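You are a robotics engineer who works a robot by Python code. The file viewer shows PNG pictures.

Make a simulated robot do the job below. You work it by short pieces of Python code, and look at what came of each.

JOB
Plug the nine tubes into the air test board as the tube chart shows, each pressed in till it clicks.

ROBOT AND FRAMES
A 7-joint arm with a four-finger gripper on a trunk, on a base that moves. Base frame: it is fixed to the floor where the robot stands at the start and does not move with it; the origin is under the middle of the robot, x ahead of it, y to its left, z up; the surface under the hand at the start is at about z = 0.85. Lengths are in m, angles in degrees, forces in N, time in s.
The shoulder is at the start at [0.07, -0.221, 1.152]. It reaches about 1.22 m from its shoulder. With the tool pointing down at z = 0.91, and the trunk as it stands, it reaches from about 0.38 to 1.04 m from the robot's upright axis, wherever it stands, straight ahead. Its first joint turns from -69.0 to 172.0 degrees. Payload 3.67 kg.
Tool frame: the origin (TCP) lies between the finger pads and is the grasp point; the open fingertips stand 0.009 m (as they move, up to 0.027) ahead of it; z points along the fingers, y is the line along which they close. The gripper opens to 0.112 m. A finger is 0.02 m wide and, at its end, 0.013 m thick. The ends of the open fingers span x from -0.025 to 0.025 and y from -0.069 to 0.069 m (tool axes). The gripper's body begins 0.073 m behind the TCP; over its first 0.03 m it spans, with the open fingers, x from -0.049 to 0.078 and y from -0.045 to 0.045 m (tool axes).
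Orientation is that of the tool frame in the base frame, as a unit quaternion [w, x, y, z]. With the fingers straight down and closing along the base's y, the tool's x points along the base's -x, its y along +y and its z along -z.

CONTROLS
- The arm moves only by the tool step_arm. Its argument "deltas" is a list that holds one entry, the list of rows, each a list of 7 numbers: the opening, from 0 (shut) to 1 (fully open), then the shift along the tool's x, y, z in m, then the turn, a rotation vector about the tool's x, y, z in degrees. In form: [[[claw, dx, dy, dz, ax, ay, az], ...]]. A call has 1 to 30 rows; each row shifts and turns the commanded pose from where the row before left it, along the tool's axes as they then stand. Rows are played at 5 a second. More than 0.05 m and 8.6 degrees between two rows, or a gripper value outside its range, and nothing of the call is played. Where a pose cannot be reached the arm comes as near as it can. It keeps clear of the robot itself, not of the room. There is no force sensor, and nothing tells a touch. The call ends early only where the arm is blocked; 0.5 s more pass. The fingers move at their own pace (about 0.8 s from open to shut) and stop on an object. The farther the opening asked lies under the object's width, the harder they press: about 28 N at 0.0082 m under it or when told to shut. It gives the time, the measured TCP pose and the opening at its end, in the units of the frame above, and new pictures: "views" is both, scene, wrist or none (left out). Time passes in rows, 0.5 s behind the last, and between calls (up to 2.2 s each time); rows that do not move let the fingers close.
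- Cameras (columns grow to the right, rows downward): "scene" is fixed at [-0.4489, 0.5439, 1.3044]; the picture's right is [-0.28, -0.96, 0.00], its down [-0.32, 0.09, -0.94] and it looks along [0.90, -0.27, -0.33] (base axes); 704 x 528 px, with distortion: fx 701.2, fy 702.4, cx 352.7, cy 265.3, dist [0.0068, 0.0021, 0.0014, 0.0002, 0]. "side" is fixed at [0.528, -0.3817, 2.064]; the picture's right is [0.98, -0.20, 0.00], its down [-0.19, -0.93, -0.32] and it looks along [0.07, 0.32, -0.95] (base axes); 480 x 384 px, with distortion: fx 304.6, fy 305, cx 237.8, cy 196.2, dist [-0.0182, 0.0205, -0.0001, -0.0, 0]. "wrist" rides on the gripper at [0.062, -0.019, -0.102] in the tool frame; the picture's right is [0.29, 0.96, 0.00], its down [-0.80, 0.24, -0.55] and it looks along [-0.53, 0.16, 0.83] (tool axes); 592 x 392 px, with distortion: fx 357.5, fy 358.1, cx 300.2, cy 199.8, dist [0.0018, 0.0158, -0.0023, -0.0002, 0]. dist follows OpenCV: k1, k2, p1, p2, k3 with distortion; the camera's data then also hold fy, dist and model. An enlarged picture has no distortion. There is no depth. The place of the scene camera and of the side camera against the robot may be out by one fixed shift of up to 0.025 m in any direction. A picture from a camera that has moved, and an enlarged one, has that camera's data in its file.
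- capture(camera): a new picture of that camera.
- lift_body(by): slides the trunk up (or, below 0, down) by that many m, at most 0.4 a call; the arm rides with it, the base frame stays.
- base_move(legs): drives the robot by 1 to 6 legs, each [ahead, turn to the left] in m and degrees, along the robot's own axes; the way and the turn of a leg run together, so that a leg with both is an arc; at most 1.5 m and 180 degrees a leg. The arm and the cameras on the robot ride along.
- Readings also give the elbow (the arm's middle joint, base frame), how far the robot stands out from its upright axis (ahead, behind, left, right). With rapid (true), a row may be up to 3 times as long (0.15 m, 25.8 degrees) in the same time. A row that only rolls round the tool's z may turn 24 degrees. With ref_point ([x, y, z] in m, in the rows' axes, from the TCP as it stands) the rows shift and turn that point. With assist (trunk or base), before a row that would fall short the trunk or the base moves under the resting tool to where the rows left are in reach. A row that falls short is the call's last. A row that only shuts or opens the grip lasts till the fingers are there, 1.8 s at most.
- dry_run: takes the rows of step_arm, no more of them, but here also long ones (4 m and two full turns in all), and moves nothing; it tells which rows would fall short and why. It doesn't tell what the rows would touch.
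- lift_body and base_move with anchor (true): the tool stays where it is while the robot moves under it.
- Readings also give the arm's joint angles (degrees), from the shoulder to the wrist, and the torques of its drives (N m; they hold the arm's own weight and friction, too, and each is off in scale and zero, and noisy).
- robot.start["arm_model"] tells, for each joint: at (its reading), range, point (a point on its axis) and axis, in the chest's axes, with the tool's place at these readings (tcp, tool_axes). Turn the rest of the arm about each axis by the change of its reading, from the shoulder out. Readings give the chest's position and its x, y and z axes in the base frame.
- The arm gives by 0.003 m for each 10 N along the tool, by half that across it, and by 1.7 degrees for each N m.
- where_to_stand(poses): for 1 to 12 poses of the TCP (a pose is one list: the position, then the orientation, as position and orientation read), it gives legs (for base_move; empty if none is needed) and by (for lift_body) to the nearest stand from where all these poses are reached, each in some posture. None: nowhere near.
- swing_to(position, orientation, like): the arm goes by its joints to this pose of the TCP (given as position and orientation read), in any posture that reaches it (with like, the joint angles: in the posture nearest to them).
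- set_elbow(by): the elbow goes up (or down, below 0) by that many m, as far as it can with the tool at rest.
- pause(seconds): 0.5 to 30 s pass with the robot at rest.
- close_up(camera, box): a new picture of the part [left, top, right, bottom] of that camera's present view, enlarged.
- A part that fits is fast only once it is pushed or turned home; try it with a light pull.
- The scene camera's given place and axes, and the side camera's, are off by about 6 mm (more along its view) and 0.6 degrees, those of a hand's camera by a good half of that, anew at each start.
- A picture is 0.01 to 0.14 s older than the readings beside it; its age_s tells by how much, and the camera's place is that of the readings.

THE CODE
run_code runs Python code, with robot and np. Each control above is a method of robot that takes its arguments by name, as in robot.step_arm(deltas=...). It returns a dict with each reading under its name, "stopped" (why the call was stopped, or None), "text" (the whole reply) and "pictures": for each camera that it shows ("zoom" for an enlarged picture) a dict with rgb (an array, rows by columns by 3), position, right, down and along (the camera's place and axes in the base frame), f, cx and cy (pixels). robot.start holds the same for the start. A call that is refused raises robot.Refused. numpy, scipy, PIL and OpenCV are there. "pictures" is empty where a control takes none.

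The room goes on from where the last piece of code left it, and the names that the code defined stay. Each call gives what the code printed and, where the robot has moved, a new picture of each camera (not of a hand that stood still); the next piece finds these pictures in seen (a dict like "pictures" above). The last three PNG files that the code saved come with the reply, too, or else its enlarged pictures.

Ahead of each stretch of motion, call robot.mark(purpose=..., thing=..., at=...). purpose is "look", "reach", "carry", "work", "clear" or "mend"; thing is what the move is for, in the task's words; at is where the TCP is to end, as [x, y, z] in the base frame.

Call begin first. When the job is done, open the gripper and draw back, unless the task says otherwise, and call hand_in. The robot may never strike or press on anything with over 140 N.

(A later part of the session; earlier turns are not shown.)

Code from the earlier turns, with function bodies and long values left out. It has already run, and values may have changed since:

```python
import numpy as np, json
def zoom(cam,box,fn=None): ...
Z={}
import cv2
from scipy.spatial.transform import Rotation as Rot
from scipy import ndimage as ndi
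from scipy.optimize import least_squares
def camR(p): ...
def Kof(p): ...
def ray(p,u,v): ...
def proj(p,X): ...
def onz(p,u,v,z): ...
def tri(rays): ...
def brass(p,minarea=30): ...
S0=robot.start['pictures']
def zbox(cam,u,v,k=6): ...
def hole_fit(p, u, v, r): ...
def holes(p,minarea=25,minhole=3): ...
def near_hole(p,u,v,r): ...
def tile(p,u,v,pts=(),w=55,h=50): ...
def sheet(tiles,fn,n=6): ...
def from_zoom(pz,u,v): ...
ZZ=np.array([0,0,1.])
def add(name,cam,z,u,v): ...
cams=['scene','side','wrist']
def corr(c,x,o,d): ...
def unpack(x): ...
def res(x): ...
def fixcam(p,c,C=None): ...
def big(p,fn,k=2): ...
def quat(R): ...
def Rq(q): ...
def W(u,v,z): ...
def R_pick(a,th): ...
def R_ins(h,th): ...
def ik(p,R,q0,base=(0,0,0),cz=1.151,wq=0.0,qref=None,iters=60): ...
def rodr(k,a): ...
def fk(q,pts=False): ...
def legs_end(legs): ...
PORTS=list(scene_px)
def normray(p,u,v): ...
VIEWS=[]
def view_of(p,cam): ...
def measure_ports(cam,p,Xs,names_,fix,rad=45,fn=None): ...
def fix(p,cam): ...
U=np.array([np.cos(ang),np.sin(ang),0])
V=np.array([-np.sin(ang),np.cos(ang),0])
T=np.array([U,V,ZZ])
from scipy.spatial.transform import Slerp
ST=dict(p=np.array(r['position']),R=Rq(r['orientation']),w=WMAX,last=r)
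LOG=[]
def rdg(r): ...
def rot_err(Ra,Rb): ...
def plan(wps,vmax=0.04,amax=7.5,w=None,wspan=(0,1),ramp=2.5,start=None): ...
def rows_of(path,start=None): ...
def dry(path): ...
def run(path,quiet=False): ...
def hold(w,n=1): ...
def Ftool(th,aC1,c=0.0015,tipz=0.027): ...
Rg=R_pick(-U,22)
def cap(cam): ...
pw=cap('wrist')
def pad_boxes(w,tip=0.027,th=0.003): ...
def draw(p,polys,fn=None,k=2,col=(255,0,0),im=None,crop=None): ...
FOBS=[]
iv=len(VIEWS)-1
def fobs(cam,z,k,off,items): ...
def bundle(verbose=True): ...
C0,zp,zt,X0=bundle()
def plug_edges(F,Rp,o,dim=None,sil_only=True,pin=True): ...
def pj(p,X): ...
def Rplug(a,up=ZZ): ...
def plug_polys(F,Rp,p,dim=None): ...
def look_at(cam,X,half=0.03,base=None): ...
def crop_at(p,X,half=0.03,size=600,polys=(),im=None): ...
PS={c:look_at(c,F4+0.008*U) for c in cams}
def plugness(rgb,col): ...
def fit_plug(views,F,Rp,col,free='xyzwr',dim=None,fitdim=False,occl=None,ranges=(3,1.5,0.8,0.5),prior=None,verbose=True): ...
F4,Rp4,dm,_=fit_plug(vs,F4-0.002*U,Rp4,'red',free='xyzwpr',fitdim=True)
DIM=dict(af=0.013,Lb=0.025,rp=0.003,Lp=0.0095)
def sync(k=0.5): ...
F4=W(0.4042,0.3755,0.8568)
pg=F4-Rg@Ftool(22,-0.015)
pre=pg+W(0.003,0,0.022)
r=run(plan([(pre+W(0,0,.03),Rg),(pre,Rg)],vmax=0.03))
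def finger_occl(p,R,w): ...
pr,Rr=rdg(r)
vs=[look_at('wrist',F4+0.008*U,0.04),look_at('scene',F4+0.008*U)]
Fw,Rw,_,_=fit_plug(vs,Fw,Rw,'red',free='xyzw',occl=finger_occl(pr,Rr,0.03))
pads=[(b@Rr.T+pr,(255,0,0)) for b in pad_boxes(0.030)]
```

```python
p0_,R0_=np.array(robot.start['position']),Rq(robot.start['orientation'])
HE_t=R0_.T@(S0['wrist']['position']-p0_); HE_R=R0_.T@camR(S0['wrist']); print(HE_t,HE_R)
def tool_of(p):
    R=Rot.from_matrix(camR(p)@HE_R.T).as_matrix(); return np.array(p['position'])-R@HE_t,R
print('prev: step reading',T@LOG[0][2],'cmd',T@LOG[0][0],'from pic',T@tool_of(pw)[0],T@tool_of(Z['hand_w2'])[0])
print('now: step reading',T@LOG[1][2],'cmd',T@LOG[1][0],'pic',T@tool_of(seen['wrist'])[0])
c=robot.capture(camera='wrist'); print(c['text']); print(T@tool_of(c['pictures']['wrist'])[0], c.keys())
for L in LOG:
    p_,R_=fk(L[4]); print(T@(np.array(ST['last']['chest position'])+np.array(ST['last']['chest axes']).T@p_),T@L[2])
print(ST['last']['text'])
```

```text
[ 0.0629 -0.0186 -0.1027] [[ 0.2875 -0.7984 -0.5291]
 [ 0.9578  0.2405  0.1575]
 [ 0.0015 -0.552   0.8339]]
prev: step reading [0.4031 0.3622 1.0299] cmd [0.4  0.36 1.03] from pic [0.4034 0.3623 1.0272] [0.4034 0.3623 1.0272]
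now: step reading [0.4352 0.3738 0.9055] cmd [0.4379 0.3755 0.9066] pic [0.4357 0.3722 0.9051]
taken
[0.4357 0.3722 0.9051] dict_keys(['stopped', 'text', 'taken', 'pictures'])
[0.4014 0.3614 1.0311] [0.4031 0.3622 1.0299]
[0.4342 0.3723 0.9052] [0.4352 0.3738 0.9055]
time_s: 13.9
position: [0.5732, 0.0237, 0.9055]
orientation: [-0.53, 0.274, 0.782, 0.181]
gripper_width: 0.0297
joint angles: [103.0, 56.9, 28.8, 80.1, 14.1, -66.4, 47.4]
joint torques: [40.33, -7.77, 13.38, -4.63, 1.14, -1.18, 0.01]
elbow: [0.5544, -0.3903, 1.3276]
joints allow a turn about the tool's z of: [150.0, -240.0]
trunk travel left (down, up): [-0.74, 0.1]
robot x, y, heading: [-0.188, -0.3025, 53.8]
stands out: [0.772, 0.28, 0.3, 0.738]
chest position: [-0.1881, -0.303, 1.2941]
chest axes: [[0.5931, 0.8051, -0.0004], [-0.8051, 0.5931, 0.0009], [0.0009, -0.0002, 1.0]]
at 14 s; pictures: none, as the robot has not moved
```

```python
HE_t=np.array([0.062,-0.019,-0.102])
_r=np.array([0.2875,0.9578,0]);_a=np.array([-0.5302,0.1591,0.8328]);_r/=np.linalg.norm(_r);_a-=_r*(_a@_r);_a/=np.linalg.norm(_a);HE_R=np.array([_r,np.cross(_a,_r),_a]).T
def avg_pose(L):
    return np.mean([a[0] for a in L],0),Rot.from_matrix([a[1] for a in L]).mean().as_matrix()
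def reseat(vw,poses):
    p,R=avg_pose(poses); vw['tool']=(p,R); vw['pos']=p+R@HE_t; vw['R']=R@HE_R
def tool_of_view(v): 
    R=Rot.from_matrix(v['R']@HE_R.T).as_matrix(); return v['pos']-R@HE_t,R
reseat(VIEWS[2],[tool_of_view(VIEWS[2]),(p0_,R0_)])
reseat(VIEWS[3],[tool_of_view(VIEWS[3]),(np.array([0.1625,0.0518,1.3251]),Rq([0.0,-0.451,0.893,0.0]))])
reseat(VIEWS[4],[tool_of_view(VIEWS[4]),(LOG[0][2],LOG[0][3]),(LOG[0][0],LOG[0][1])])
import inspect
def bundle(verbose=True):
    nm=list(X0); wi=[i for i,v in enumerate(VIEWS) if v['cam']=='wrist']; nw=len(wi)
    def un(x):
        C={'scene':x[0:6],'side':x[6:12],'wrist':x[12:18]}; zp,zt,tz=x[18:21]; N=x[21:21+6*nw].reshape(-1,6); y=x[21+6*nw:].reshape(-1,2)
        return C,zp,zt,tz,N,{n:np.array([*y[i],zp if n in PORTS else zt]) for i,n in enumerate(nm)}
    def rs(x):
        C,zp,zt,tz,N,X=un(x); r=[]; PO={}; RN=Rot.from_rotvec(N[:,3:]).as_matrix(); RC={c:Rot.from_rotvec(C[c][3:]).as_matrix() for c in C}
        for i,v in enumerate(VIEWS):
            c=C[v['cam']]
            if v['cam']=='wrist':
                j=wi.index(i); R=RN[j]@v['R']@RC['wrist']; o=v['pos']+v['R']@c[:3]+N[j,:3]
            else: R=RC[v['cam']]@v['R']; o=v['pos']+c[:3]
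            PO[i]=(o,R); ks=list(v['obs'])
            if not ks: continue
            q=(np.array([X[k] for k in ks])-o)@R; d=np.array([v['obs'][k] for k in ks])
            s=np.array([0.0001 if k in PORTS else 0.001 for k in ks])
            r+=list(((q[:,:2]-d[:,:2]*q[:,2:])/s[:,None]).ravel())
        for cam,i,xy,d in FOBS:
            j=wi.index(i); p,R=VIEWS[i]['tool']; Xw=p+R@np.r_[xy,tz]; Xw=VIEWS[i]['pos']+RN[j]@(Xw-VIEWS[i]['pos'])+N[j,:3]
            o,Rc=PO[{'scene':0,'side':1,'wrist':i}[cam]]; q=(Xw-o)@Rc; r+=list((q[:2]-d[:2]*q[2])/(0.0006 if cam=='side' else 0.0003))
        for c,sp,sr in [('scene',.015,.01),('side',.015,.01),('wrist',np.array([.0025,.0025,.005]),.005)]: r+=list(C[c][:3]/sp)+list(C[c][3:]/sr)
        r+=list((C['scene'][:3]-C['side'][:3])/0.008)+list((N[:,:3]/0.0008).ravel())+list((N[:,3:]/0.002).ravel())+[(tz-.0267)/.0005]
        r+=[(np.linalg.norm(X['V4A']-X['V1A'])-.15)/.0001,(np.linalg.norm(X['RT_A']-X['TP_A'])-.12)/.0001]
        return np.array(r)
    x=np.r_[C0['scene'],C0['side'],C0['wrist'],X0['VP'][2],X0['tip4'][2],.0267,np.zeros(6*nw),np.array([X0[n][:2] for n in nm]).ravel()]
    sol=least_squares(rs,x,loss='soft_l1',x_scale=0.001,max_nfev=30); C,zp,zt,tz,N,X=un(sol.x)
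    sd=np.sqrt(np.diag(np.linalg.inv(sol.jac.T@sol.jac)))
    if verbose:
        print('cost',round(sol.cost,1),len(sol.fun),'zp,zt,tipz',round(zp,4),round(zt,4),round(tz,4),sd[18:21],'xy sd',sd[21+6*nw:23+6*nw],'HE sd',sd[12:15])
        for c in C: print(c,C[c][:3],np.degrees(C[c][3:]))
        print('view noise mm',np.round(N[:,:3]*1e3,1).tolist(),np.round(np.degrees(N[:,3:]),2).tolist())
        print('pitch',np.linalg.norm(X['V4A']-X['V1A'])/3,np.linalg.norm(X['RT_A']-X['TP_A']),np.linalg.norm(X['RT_A']-X['LT_A']))
    return C,zp,zt,X
C0,zp,zt,X0=bundle()
TOOL=dict(pose=None)
def est_tool():
    pc=cap('wrist'); TOOL['pose']=avg_pose([tool_of(pc),rdg(ST['last']),(ST['p'],ST['R'])]); return TOOL['pose']
def fix(p,cam,pose=None):
    if cam!='wrist': return fixcam(p,cam)
    pt,Rt=pose or TOOL['pose']; q=dict(p);R=Rt@HE_R;q['position']=pt+Rt@HE_t+R@C0['wrist'][:3];R=R@Rot.from_rotvec(C0['wrist'][3:]).as_matrix()
    q['right'],q['down'],q['along']=R.T;return q
ST['p']=ST['p']-W(.0016,.0014,.0005)
pr,Rr=est_tool(); print(T@pr)
vs=[look_at('wrist',F4+0.008*U,0.04),look_at('scene',F4+0.008*U)]
F4[2]=zt
Fw,Rw,_,_=fit_plug(vs[:1],F4,Rplug(-U),'red',free='yzw',occl=finger_occl(pr,Rr,0.03)); print('wrist only',T@Fw,T@Rw[:,2])
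Fs,Rs,_,_=fit_plug(vs[1:],Fw,Rplug(-U),'red',free='yzw'); print('scene only',T@Fs,T@Rs[:,2])
pads=[(b@Rr.T+pr,(255,0,0)) for b in pad_boxes(0.030)]
sheet([crop_at(p,F4+W(0.008,0,.015),0.04,polys=plug_polys(Fw,Rw,p)+pads) for p in vs],'a.png',2)
```

```text
cost 33.8 288 zp,zt,tipz 0.9081 0.8568 0.0266 [0.0007 0.0008 0.0005] xy sd [0.0008 0.0006] HE sd [0.0002 0.0004 0.0005]
scene [-0.0063  0.008  -0.0002] [0.6126 0.64   0.391 ]
side [-0.0132  0.0091 -0.0064] [ 0.2397 -0.1872 -0.1262]
wrist [-0.0027 -0.0016  0.0075] [-0.1492  0.3624  0.0341]
view noise mm [[-0.5, -0.1, 0.2], [0.3, -0.1, -0.1], [0.2, 0.1, -0.1]] [[0.0, 0.12, 0.02], [0.02, 0.01, 0.02], [-0.03, -0.09, -0.03]]
pitch 0.05000248274144601 0.11998629522282116 0.26988322497414813
[0.4358 0.3734 0.906 ]
edges [70] median mm 0.082 inl 0.99
wrist only [0.4052 0.3765 0.8568] [-0.9999  0.0116  0.    ]
edges [57] median mm 0.073 inl 0.96
scene only [0.403  0.3761 0.8568] [-1.      0.0058  0.    ]
at 14 s; pictures: a.png
```

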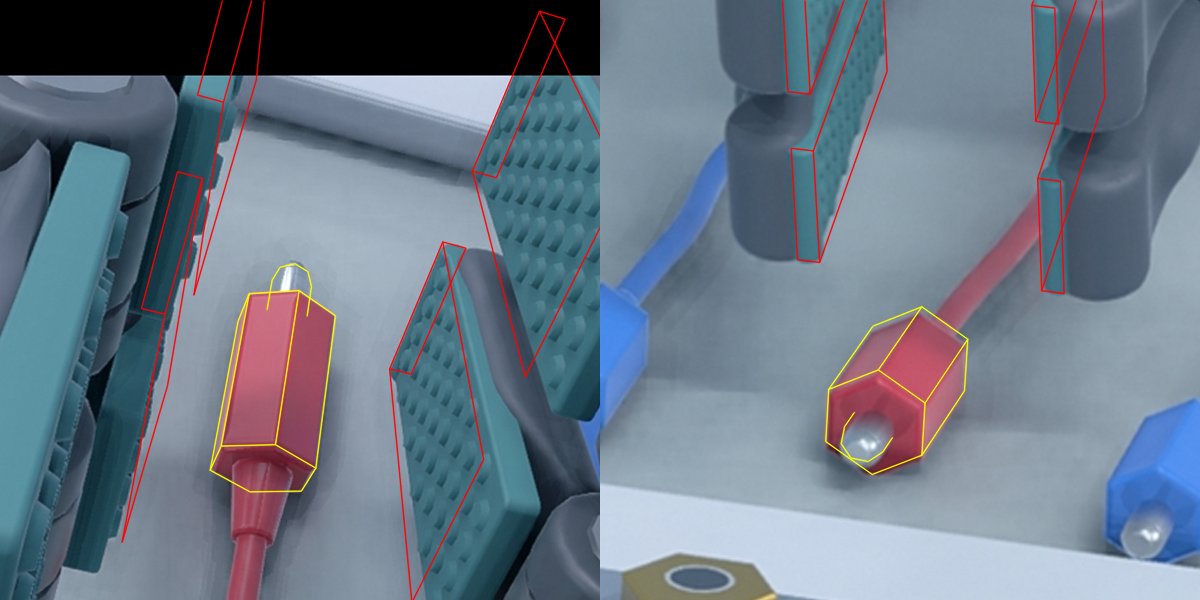

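```python
Fg=W(0.4046,0.3763,0.8566)
pg=Fg-Rg@Ftool(22,-0.015)
ST['p'],ST['R']=pr.copy(),Rr.copy()
robot.mark(purpose='reach',thing='red tube, near plug',at=list(pg))
path=plan([(pg,Rg)],vmax=0.012); path+= [(pg,Rg,0.0)]
r=run(path)
pr,Rr=est_tool(); print(T@pr)
vs=[look_at('wrist',Fg+0.004*U,0.03),look_at('scene',Fg+0.008*U),look_at('side',Fg+0.008*U)]
pads=[(b@Rr.T+pr,(255,0,0)) for b in pad_boxes(0.013)]
sheet([crop_at(p,Fg+W(0.008,0,.005),0.03,polys=pl) for pl in ([],) for p in vs]+[crop_at(p,Fg+W(0.008,0,.005),0.03,polys=plug_polys(Fg,Rw,p)+pads) for p in vs],'a.png',3)
```

```text
n 5 t 15.6 tcp [0.4347 0.3769 0.8846] d_mm [-0.6  0.6  0.2] d_deg [-0.02  0.31 -0.22] w 0.0153 q [99.9, 55.8, 29.9, 78.0, 15.5, -66.9, 45.3] 
[0.4355 0.3762 0.884 ]
at 16 s; pictures: scene, wrist, side, a.png
```

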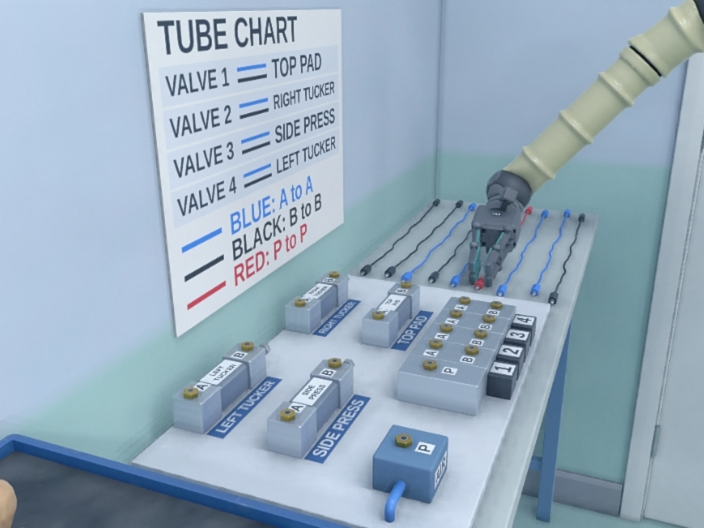

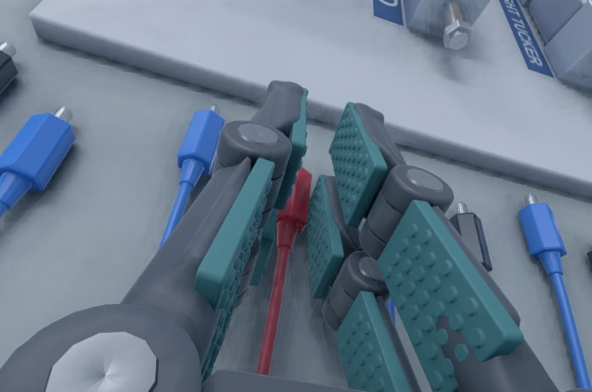

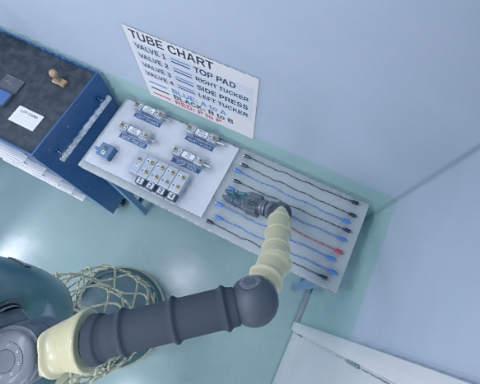

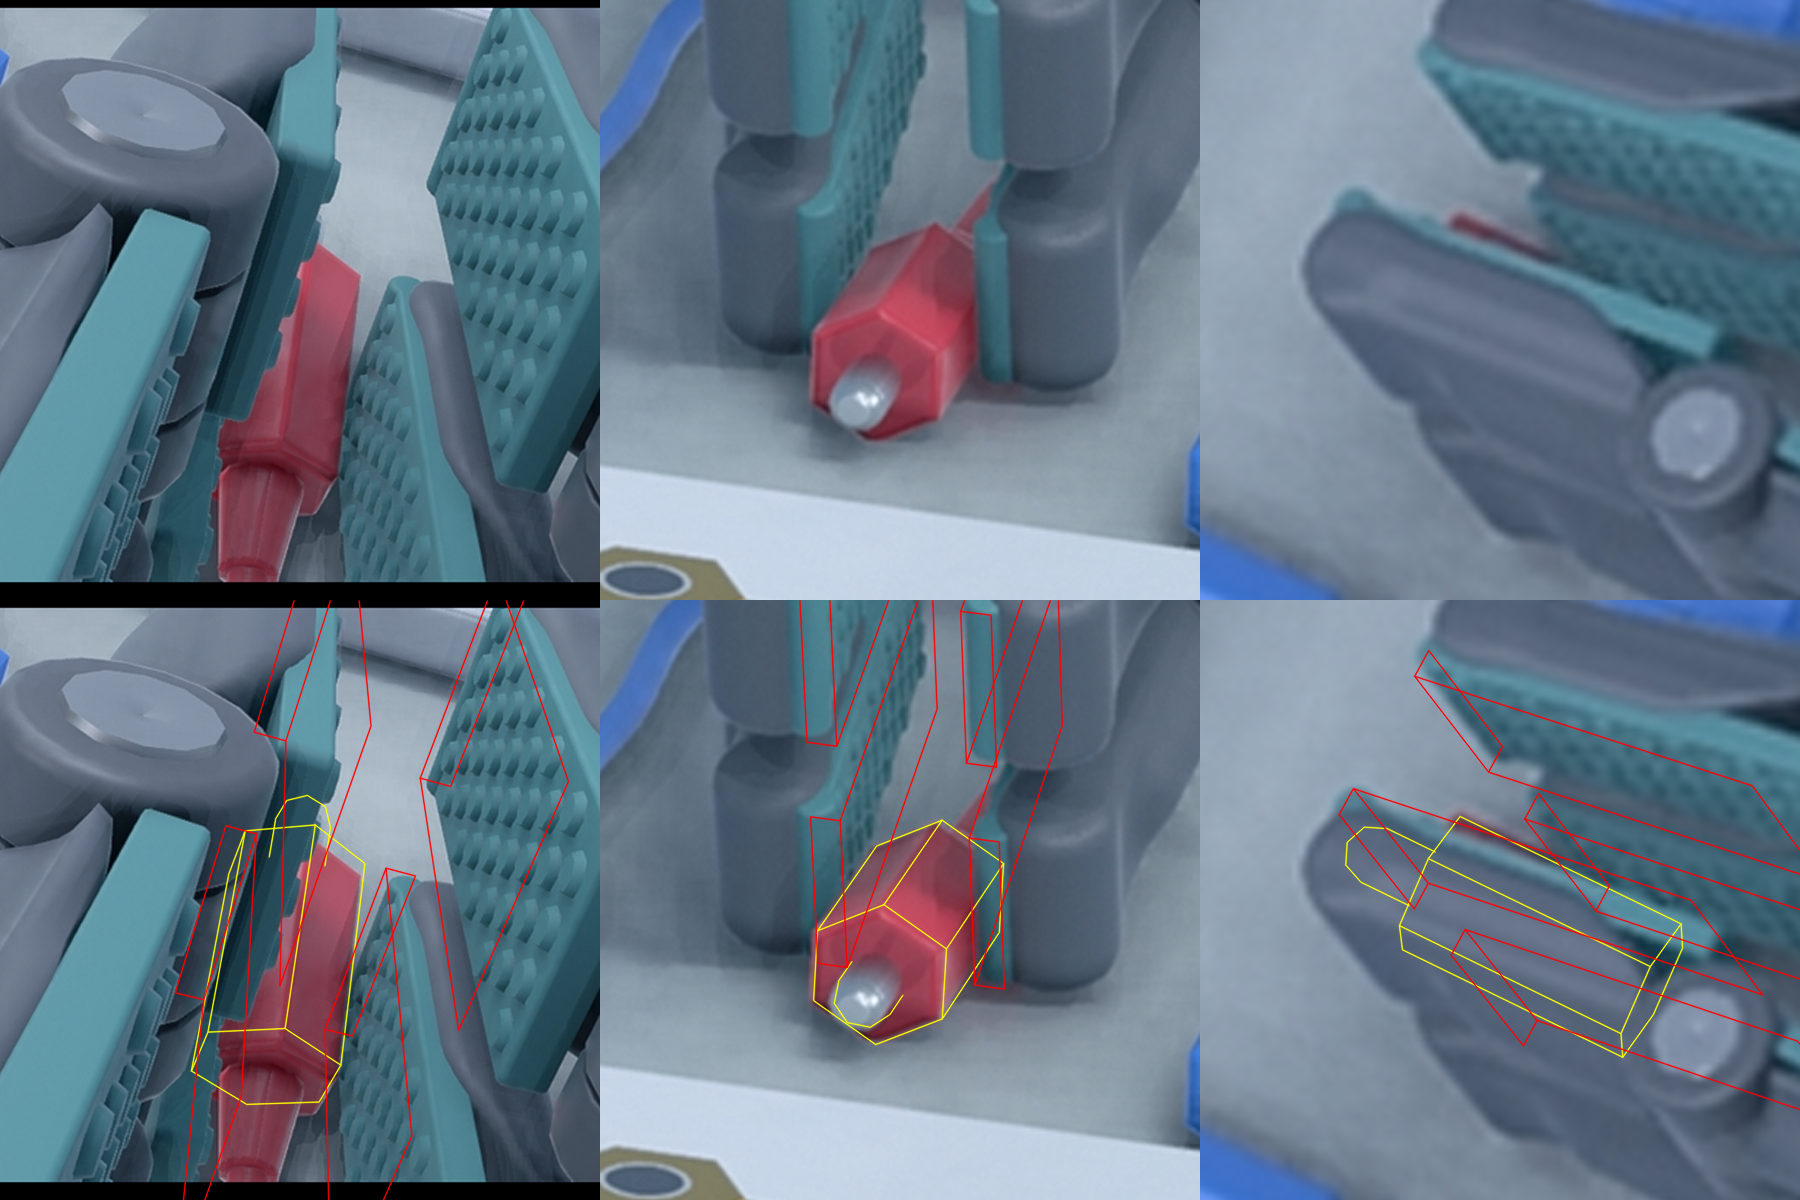

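```python
HELD=dict(F=Rr.T@(Fg+W(.0005,0,0)-pr),th=22,col='red'); HELD['F'][1]=0; print(HELD)
ST['p'],ST['R']=pr.copy(),Rr.copy()
def slerp(Ra,Rb,t): return Slerp([0,1],Rot.from_matrix([Ra,Rb]))(t).as_matrix()
def atF(Fw,R): return (Fw-R@HELD['F'],R)
Ri=R_ins(-V,22); port=X0['VP']
hover=port+ZZ*(0.0095+0.012)
wps=[atF(Fg+W(-0.003,0,0.035),slerp(Rg,Ri,0.03)),atF(W(0.29,0.37,0.945),slerp(Rg,Ri,0.5)),atF(W(0.10,0.355,0.945),slerp(Rg,Ri,0.95)),atF(hover,Ri)]
path=plan(wps,vmax=0.025,amax=6.5); print(len(path),dry(path))
robot.mark(purpose='carry',thing='red tube, to valve block P',at=list(wps[-1][0]))
r=run(path)
```

```text
{'F': array([-0.0142,  0.    ,  0.0384]), 'th': 22, 'col': 'red'}
25 every row is in reach
n 25 t 21.7 tcp [0.0194 0.3201 0.9596] d_mm [ 0.8 -2.2 -0.3] d_deg [-0.14 -0.13  0.2 ] w 0.0153 q [131.6, -6.3, 23.2, 117.5, -107.0, -21.5, 123.9]
at 22 s; pictures: scene, wrist, side
```

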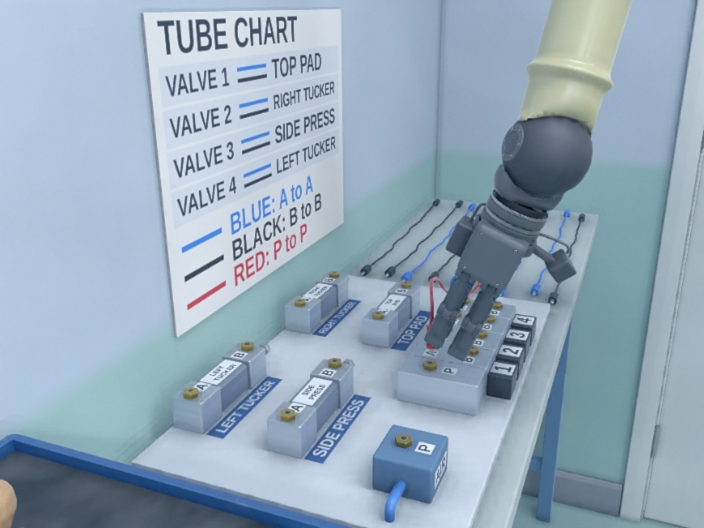

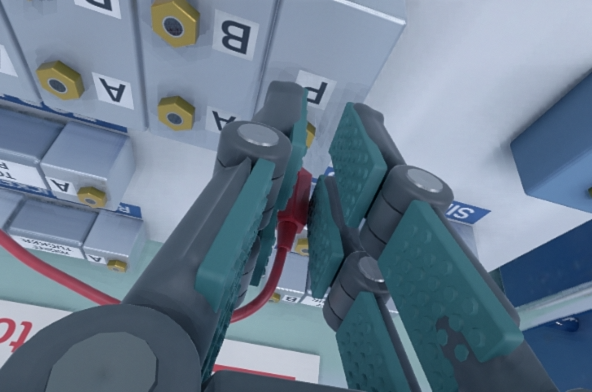

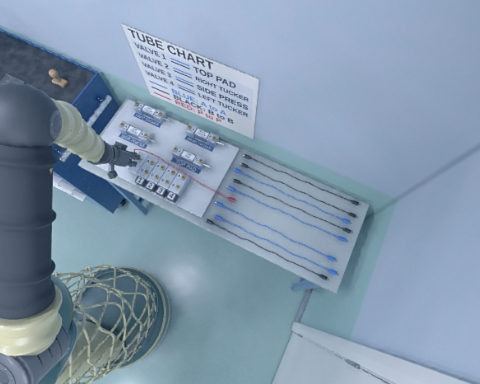

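```python
def wrist_ports(fn=None,skip=(),w=0.015):
    pr,Rr=est_tool(); pw=cap('wrist'); oc=finger_occl(pr,Rr,w); o=fix(pw,'wrist')['position']
    ks=[k for k in PORTS if k not in skip and not any(oc(o,X0[k]+d) for d in(0.005*U,-0.005*U,0.005*V,-0.005*V))]
    ob=measure_ports('wrist',pw,X0,ks,lambda p:fix(p,'wrist'),fn=fn,rad=70)
    vw=dict(cam='wrist',obs=ob); reseat(vw,[(pr,Rr)]); return vw
vw=wrist_ports('b.png'); print(list(vw['obs']))
pr,Rr=TOOL['pose']; Fh=pr+Rr@HELD['F']
vs=[look_at('wrist',Fh,0.035),look_at('scene',Fh),look_at('side',Fh)]
Rp=Rplug(-ZZ,-V)
def ring(X,r=0.0039): return np.array([X+r*(np.cos(a)*U+np.sin(a)*V) for a in np.linspace(0,2*np.pi,25)])
sheet([crop_at(p,Fh-0.003*ZZ,0.035) for p in vs]+[crop_at(p,Fh-0.003*ZZ,0.035,polys=plug_polys(Fh,Rp,p)+[(ring(port),(255,0,0))]) for p in vs],'a.png',3)
```

```text
['V2A']
at 22 s; pictures: b.png, a.png
```

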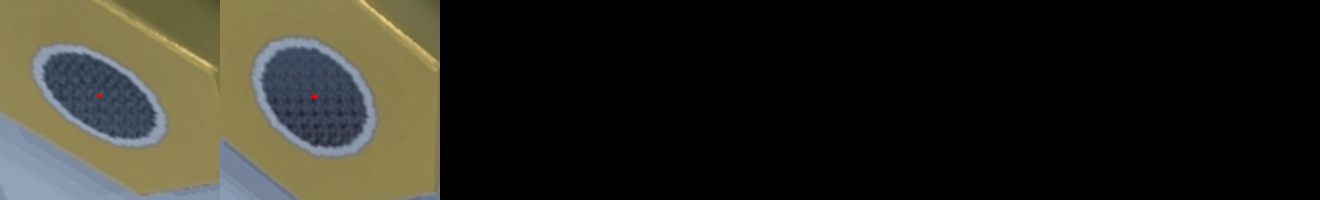

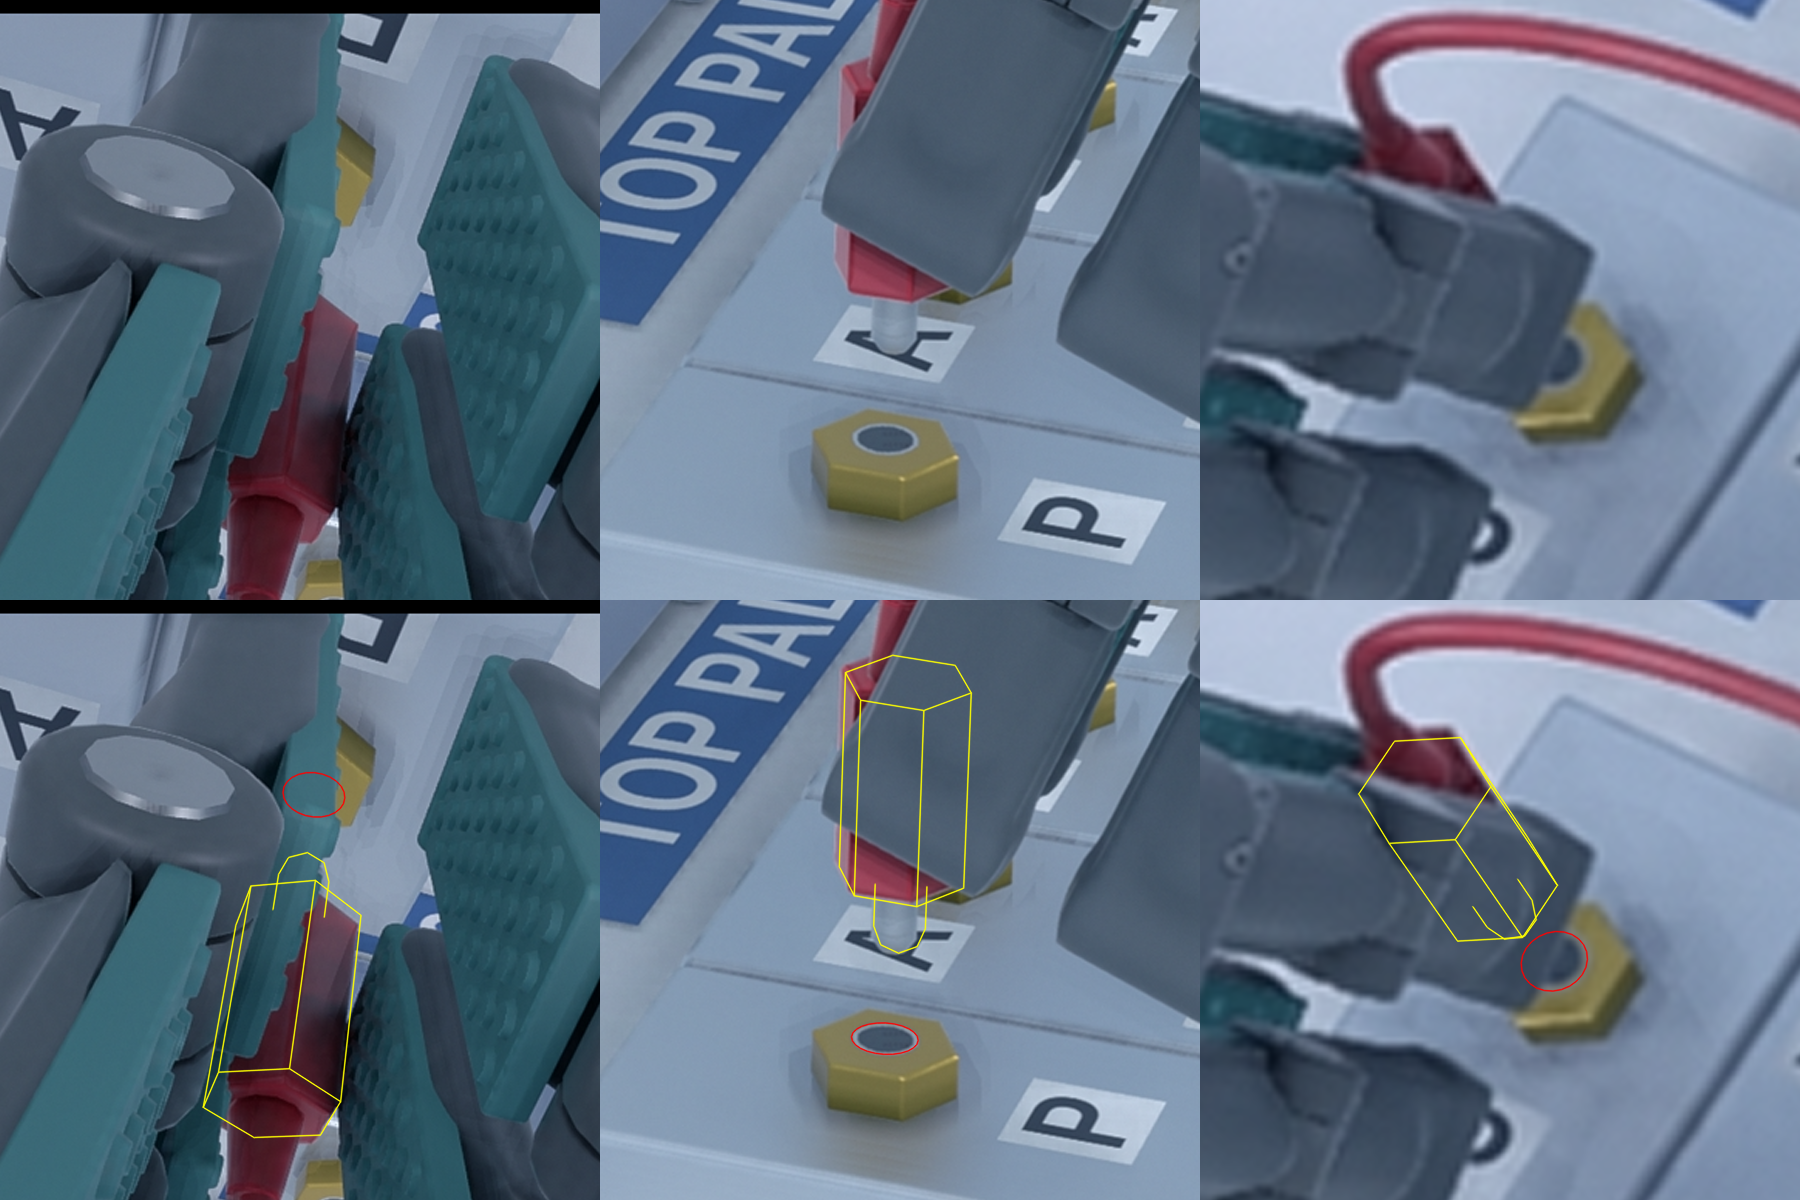

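```python
def ring_fit(z,X,rng=0.004):
    """find the dark disc's centre near X on plane z=X[2]; returns plane point seen there, quality"""
    n=121; g=np.linspace(-.009-0.0,.009,n); res=g[1]-g[0]
    n=161; g=np.linspace(-.012,.012,n); res=g[1]-g[0]
    uu,vv=np.meshgrid(g,g); P=X+uu[...,None]*U+vv[...,None]*V; uv=pj(z,P.reshape(-1,3)).reshape(n,n,2).astype(np.float32)
    im=cv2.remap(z['rgb'].astype(np.float32),uv[...,0],uv[...,1],cv2.INTER_LINEAR,borderValue=0)
    y=((im[...,0]+im[...,1])/2-im[...,2])/(im.mean(-1)+20); y=np.clip(y,-.1,.3)
    k=np.arange(-38,39)*res; rr=np.hypot(*np.meshgrid(k,k)); ker=((rr>.0041)&(rr<.0056))*1.; ker/=ker.sum(); inn=(rr<.0037)*1.; ker-=inn/inn.sum()
    sc=cv2.filter2D(y,-1,ker.astype(np.float32)); sc[np.hypot(uu,vv)>rng]=-9; j,i=np.unravel_index(np.argmax(sc),sc.shape); c=np.array([i,j],float)
    an=np.linspace(0,2*np.pi,48,endpoint=False); s=np.arange(.0028,.0052,res/3); pts=[]
    for a in an:
        v=ndi.map_coordinates(y,[c[1]+s/res*np.sin(a),c[0]+s/res*np.cos(a)],order=1); lo,hi=v[:6].mean(),v[-6:].mean()
        if hi-lo<.12 or hi<.08: continue
        t=np.clip((v-lo)/(hi-lo),0,1); pts.append((a,s[-1]-t.sum()*(s[1]-s[0])))
    if len(pts)<30: return None,len(pts)
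    a,rd=np.array(pts).T; so=least_squares(lambda x:(x[0]+x[1]*np.cos(a)+x[2]*np.sin(a)-rd)/.00006,[.004,0,0],loss='cauchy',x_scale=1e-4)
    if not .0034<so.x[0]<.0045 or np.median(np.abs(so.fun))>2: return None,-1
    return X+(g[0]+c[0]*res+so.x[1])*U+(g[0]+c[1]*res+so.x[2])*V,len(pts)
def wrist_ports(skip=()):
    pr,Rr=est_tool(); pw=cap('wrist'); pf=fix(pw,'wrist'); ob={}
    for k in PORTS:
        if k in skip: continue
        c=(X0[k]-pf['position'])@camR(pf)
        if c[2]<0.03 or abs(c[0]/c[2])>.82 or abs(c[1]/c[2])>.54: continue
        z=look_at('wrist',X0[k],0.016,pw)
        if z is None: continue
        Xs,q=ring_fit(z,X0[k],0.005)
        if Xs is not None: d=(Xs-z['position'])@camR(z); ob[k]=d/d[2]
    vw=dict(cam='wrist',obs=ob); reseat(vw,[(pr,Rr)]); return vw
def localise(vw,verbose=True):
    p,R=vw['tool']; ks=list(vw['obs'])
    if not ks: print('no sockets seen'); return p,R
    d=np.array([vw['obs'][k] for k in ks]); Xk=np.array([X0[k] for k in ks]); RC=Rot.from_rotvec(C0['wrist'][3:]).as_matrix()
    def ap(x): return p+x[:3]*1e-3,Rot.from_rotvec(np.radians(x[3:])).as_matrix()@R
    def rs(x):
        pt,Rt=ap(x); Rc=Rt@HE_R; o=pt+Rt@HE_t+Rc@C0['wrist'][:3]; q=(Xk-o)@(Rc@RC)
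        return np.r_[((q[:,:2]-d[:,:2]*q[:,2:])/0.00012).ravel(),x[:3]/0.9,x[3:]/0.2]
    so=least_squares(rs,np.zeros(6),loss='soft_l1'); TOOL['pose']=ap(so.x)
    if verbose: print('localised on',ks,'shift mm',np.round(T@so.x[:3],2),'deg',np.round(T@so.x[3:],2),'res mm',np.round(np.abs(so.fun[:-6]).max()*.12,2))
    return TOOL['pose']
vw=wrist_ports(); localise(vw)
VIEWS.append(vw); C0,zp,zt,X0=bundle(); port=X0['VP']
pr,Rr=localise(vw); Fh=pr+Rr@HELD['F']; print('F-port',T@(Fh-port))
vs=[look_at('wrist',Fh,0.035),look_at('scene',Fh),look_at('side',Fh)]
Ff,Rf,_,_=fit_plug(vs,Fh,Rr@Rplug(np.array([np.sin(np.radians(22)),0,np.cos(np.radians(22))]),np.array([1.,0,0])),'red',free='xyzwpr',occl=finger_occl(pr,Rr,0.0153),ranges=(2,1,.5))
print('fit F-port',T@(Ff-port),'axis',T@Rf[:,2],'in tool',Rr.T@(Ff-pr),'n',T@Rf[:,0])
sheet([crop_at(p,Fh-0.003*ZZ,0.028,polys=plug_polys(Ff,Rf,p)+[(ring(port),(255,0,0))]) for p in vs],'a.png',3)
```

```text
localised on ['RT_A', 'TP_A', 'V2A', 'V1A', 'V1B', 'SP_B'] shift mm [-1.2  -0.74  0.87] deg [0.06 0.07 0.04] res mm 0.07
cost 35.5 306 zp,zt,tipz 0.908 0.8567 0.0264 [0.0007 0.0008 0.0005] xy sd [0.0007 0.0006] HE sd [0.0002 0.0004 0.0005]
scene [-0.0056  0.0083 -0.0003] [0.6129 0.6379 0.3593]
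side [-0.013   0.009  -0.0064] [ 0.2336 -0.1871 -0.1582]
wrist [-0.0027 -0.0015  0.0073] [-0.1589  0.3536  0.0585]
view noise mm [[-0.3, -0.1, 0.1], [0.7, -0.0, -0.3], [0.4, 0.0, -0.3], [-0.8, 0.1, 0.6]] [[-0.02, 0.1, 0.01], [0.0, 0.0, 0.01], [-0.01, -0.1, -0.05], [0.07, 0.01, 0.02]]
pitch 0.050002941007152434 0.11998509438109647 0.26988119907580477
localised on ['RT_A', 'TP_A', 'V2A', 'V1A', 'V1B', 'SP_B'] shift mm [-0.77 -0.35  0.65] deg [0.05 0.05 0.02] res mm 0.05
F-port [-0.0013 -0.0019  0.0221]
edges [8, 18, 19] median mm 0.072 inl 0.78
fit F-port [-0.0014 -0.0007  0.0224] axis [-0.017   0.0244 -0.9996] in tool [-0.0155  0.0001  0.0386] n [ 0.0562 -0.9981 -0.0253]
at 22 s; pictures: a.png
```

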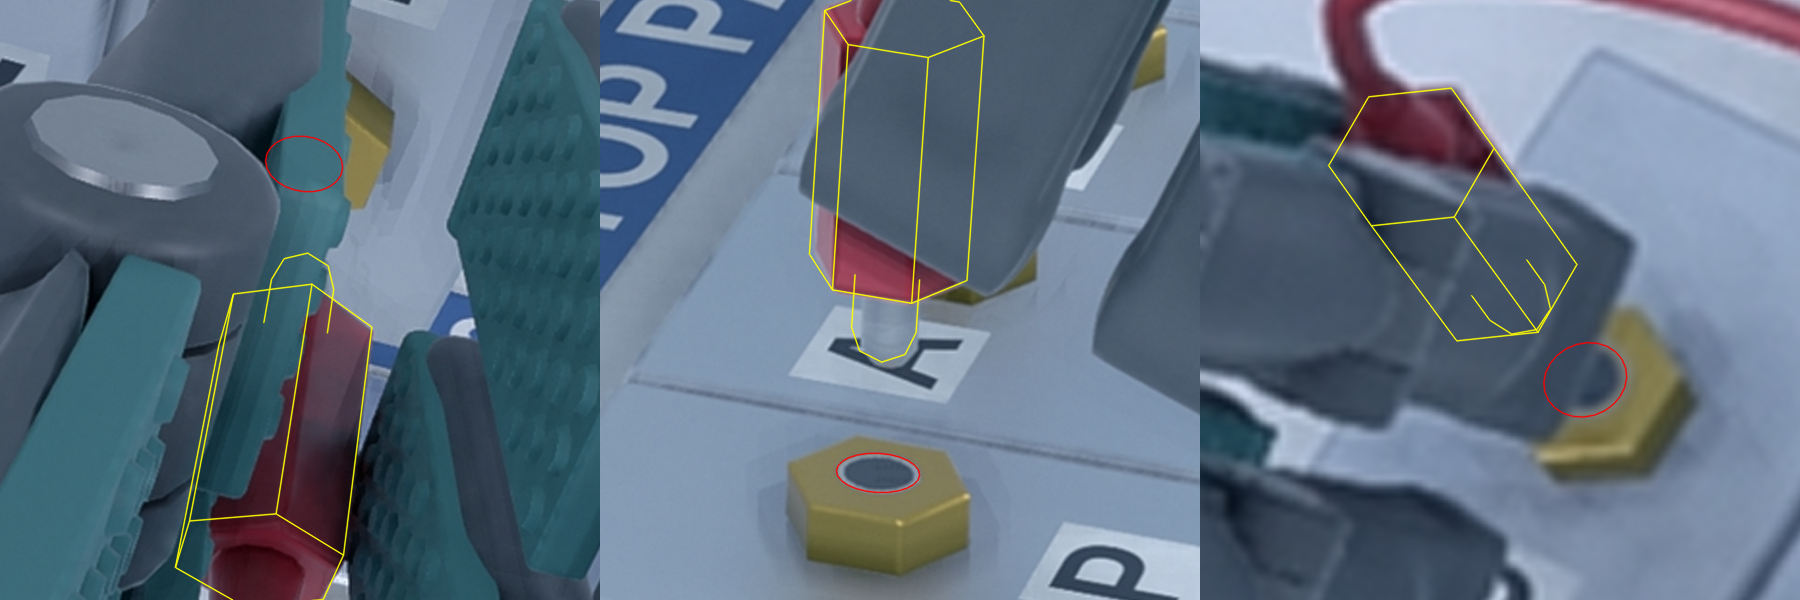

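```python
DIM=dict(af=0.013,Lb=0.025,rp=0.0027,Lp=0.010)
HELD['F']=Rr.T@(Ff+W(0,-.0003,0)-pr)
ST['p'],ST['R']=pr.copy(),Rr.copy()
robot.mark(purpose='work',thing='red tube, press into valve block P',at=list(atF(port,Rr)[0]))
path=plan([atF(port+0.012*ZZ,Rr),atF(port+0.004*ZZ,Rr)],vmax=0.006,ramp=1.5)
r=run(path)
def check(port,fn='a.png',col=None,skip=(),fit=True,half=0.028):
    vw=wrist_ports(skip); pr,Rr=localise(vw); Fh=pr+Rr@HELD['F']; print('hand says F-port mm',np.round(T@(Fh-port)*1e3,1))
    vs=[look_at('wrist',Fh,0.035),look_at('scene',Fh),look_at('side',Fh)]
    t=np.radians(HELD['th']); Rp=Rr@Rplug(np.array([np.sin(t),0,np.cos(t)]),np.array([1.,0,0]))
    sheet([crop_at(p,port+0.008*ZZ,half) for p in vs]+[crop_at(p,port+0.008*ZZ,half,polys=plug_polys(Fh,Rp,p)+[(ring(port),(255,0,0))]) for p in vs],fn,3)
    return vs,Fh,Rp
vs,Fh,Rp=check(port); print(r['joint torques'],LOG[-2][5])
```

```text
n 5 t 23.2 tcp [0.0204 0.321  0.9431] d_mm [ 1.2 -0.6  1.1] d_deg [ 0.24 -0.13 -0.14] w 0.0153 q [129.2, -5.4, 23.6, 117.0, -110.5, -23.3, 126.4] 
localised on ['TP_A', 'V2A', 'V1A', 'V1B', 'SP_B'] shift mm [-0.47  0.14  1.09] deg [ 0.15 -0.04 -0.03] res mm 0.04
hand says F-port mm [ 0.  -0.1  6.4]
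[40.76, 5.02, 5.08, -5.55, -0.04, 0.19, -0.13] [43.23, 5.92, 4.02, -7.18, -0.21, -0.42, -0.04]
at 23 s; pictures: scene, wrist, side, a.png
```

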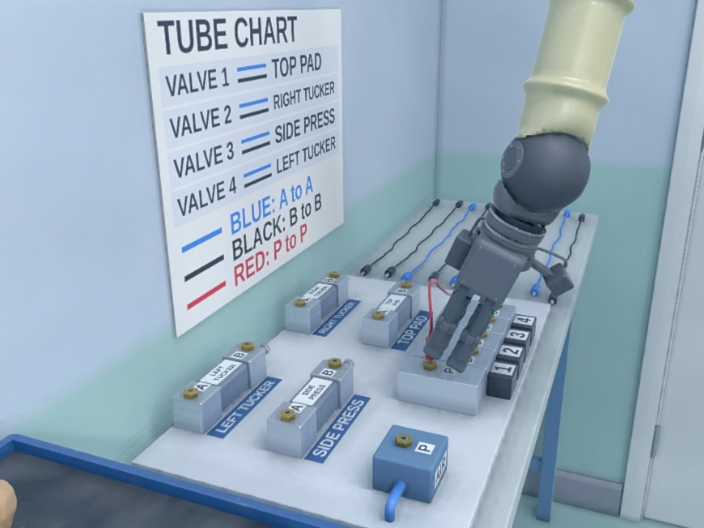

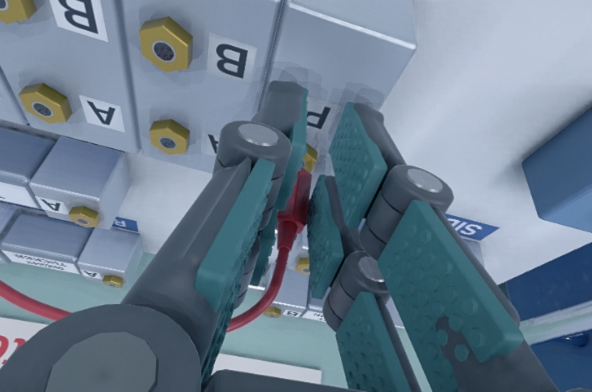

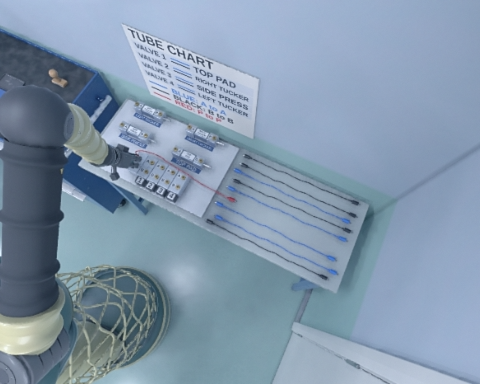

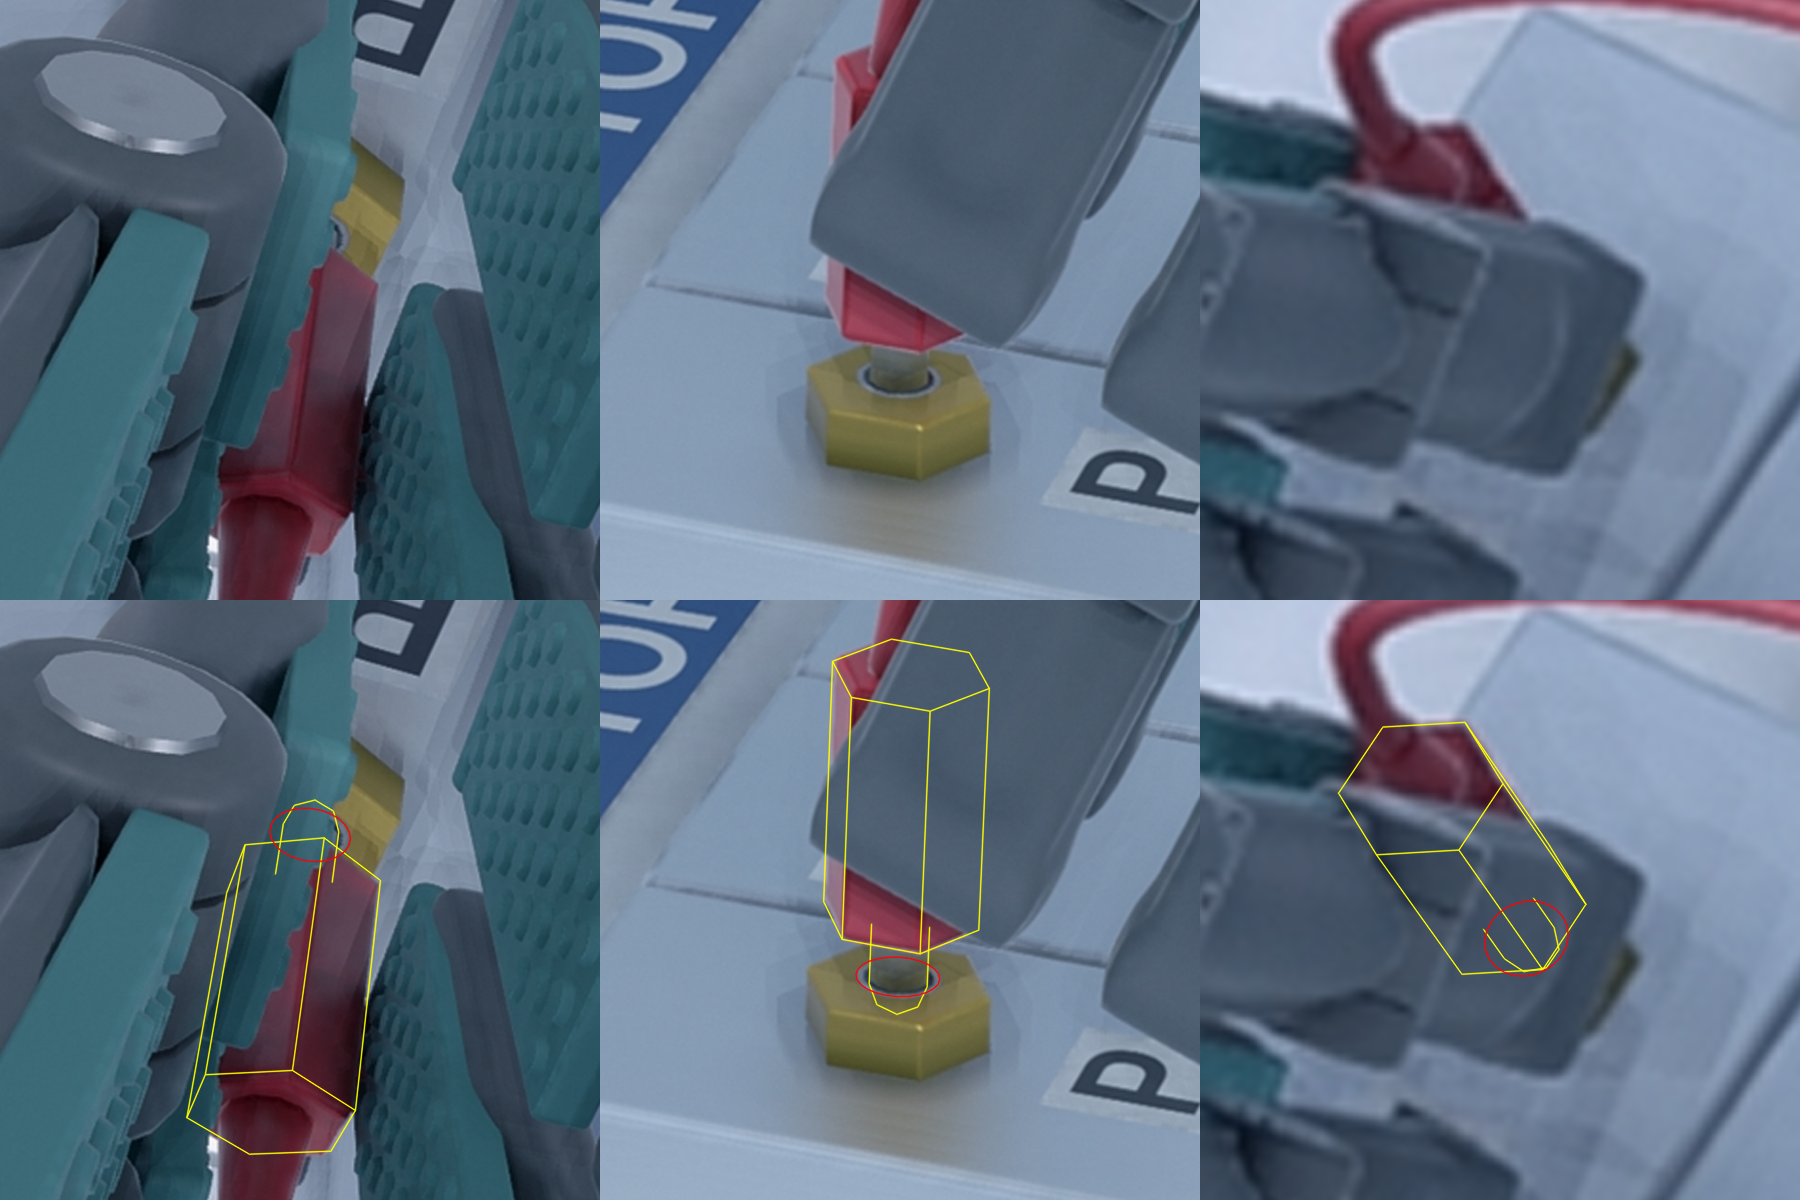

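```python
r=run(plan([(ST['p']-0.007*ZZ,None)],vmax=0.004,ramp=1))
ST_cmd=ST['p'].copy()
_p=ST['p'];ST['p']=rdg(r)[0]
vs,Fh,Rp=check(port); ST['p']=_p; print(r['joint torques'])
```

```text
n 3 t 24.1 tcp [0.0193 0.3227 0.9388] d_mm [0.  1.1 3.8] d_deg [ 0.35 -0.21 -0.  ] w 0.0153 q [128.5, -5.1, 23.7, 116.8, -111.8, -23.9, 127.0] 
localised on ['RT_A', 'TP_A', 'V2A', 'LT_B', 'V1A', 'V1B', 'SP_B'] shift mm [-0.02 -0.96  0.17] deg [ 0.17  0.03 -0.  ] res mm 0.05
hand says F-port mm [-0.   0.   1.4]
[38.29, 4.78, 3.42, -6.02, -0.04, -0.06, -0.06]
at 24 s; pictures: scene, wrist, side, a.png
```

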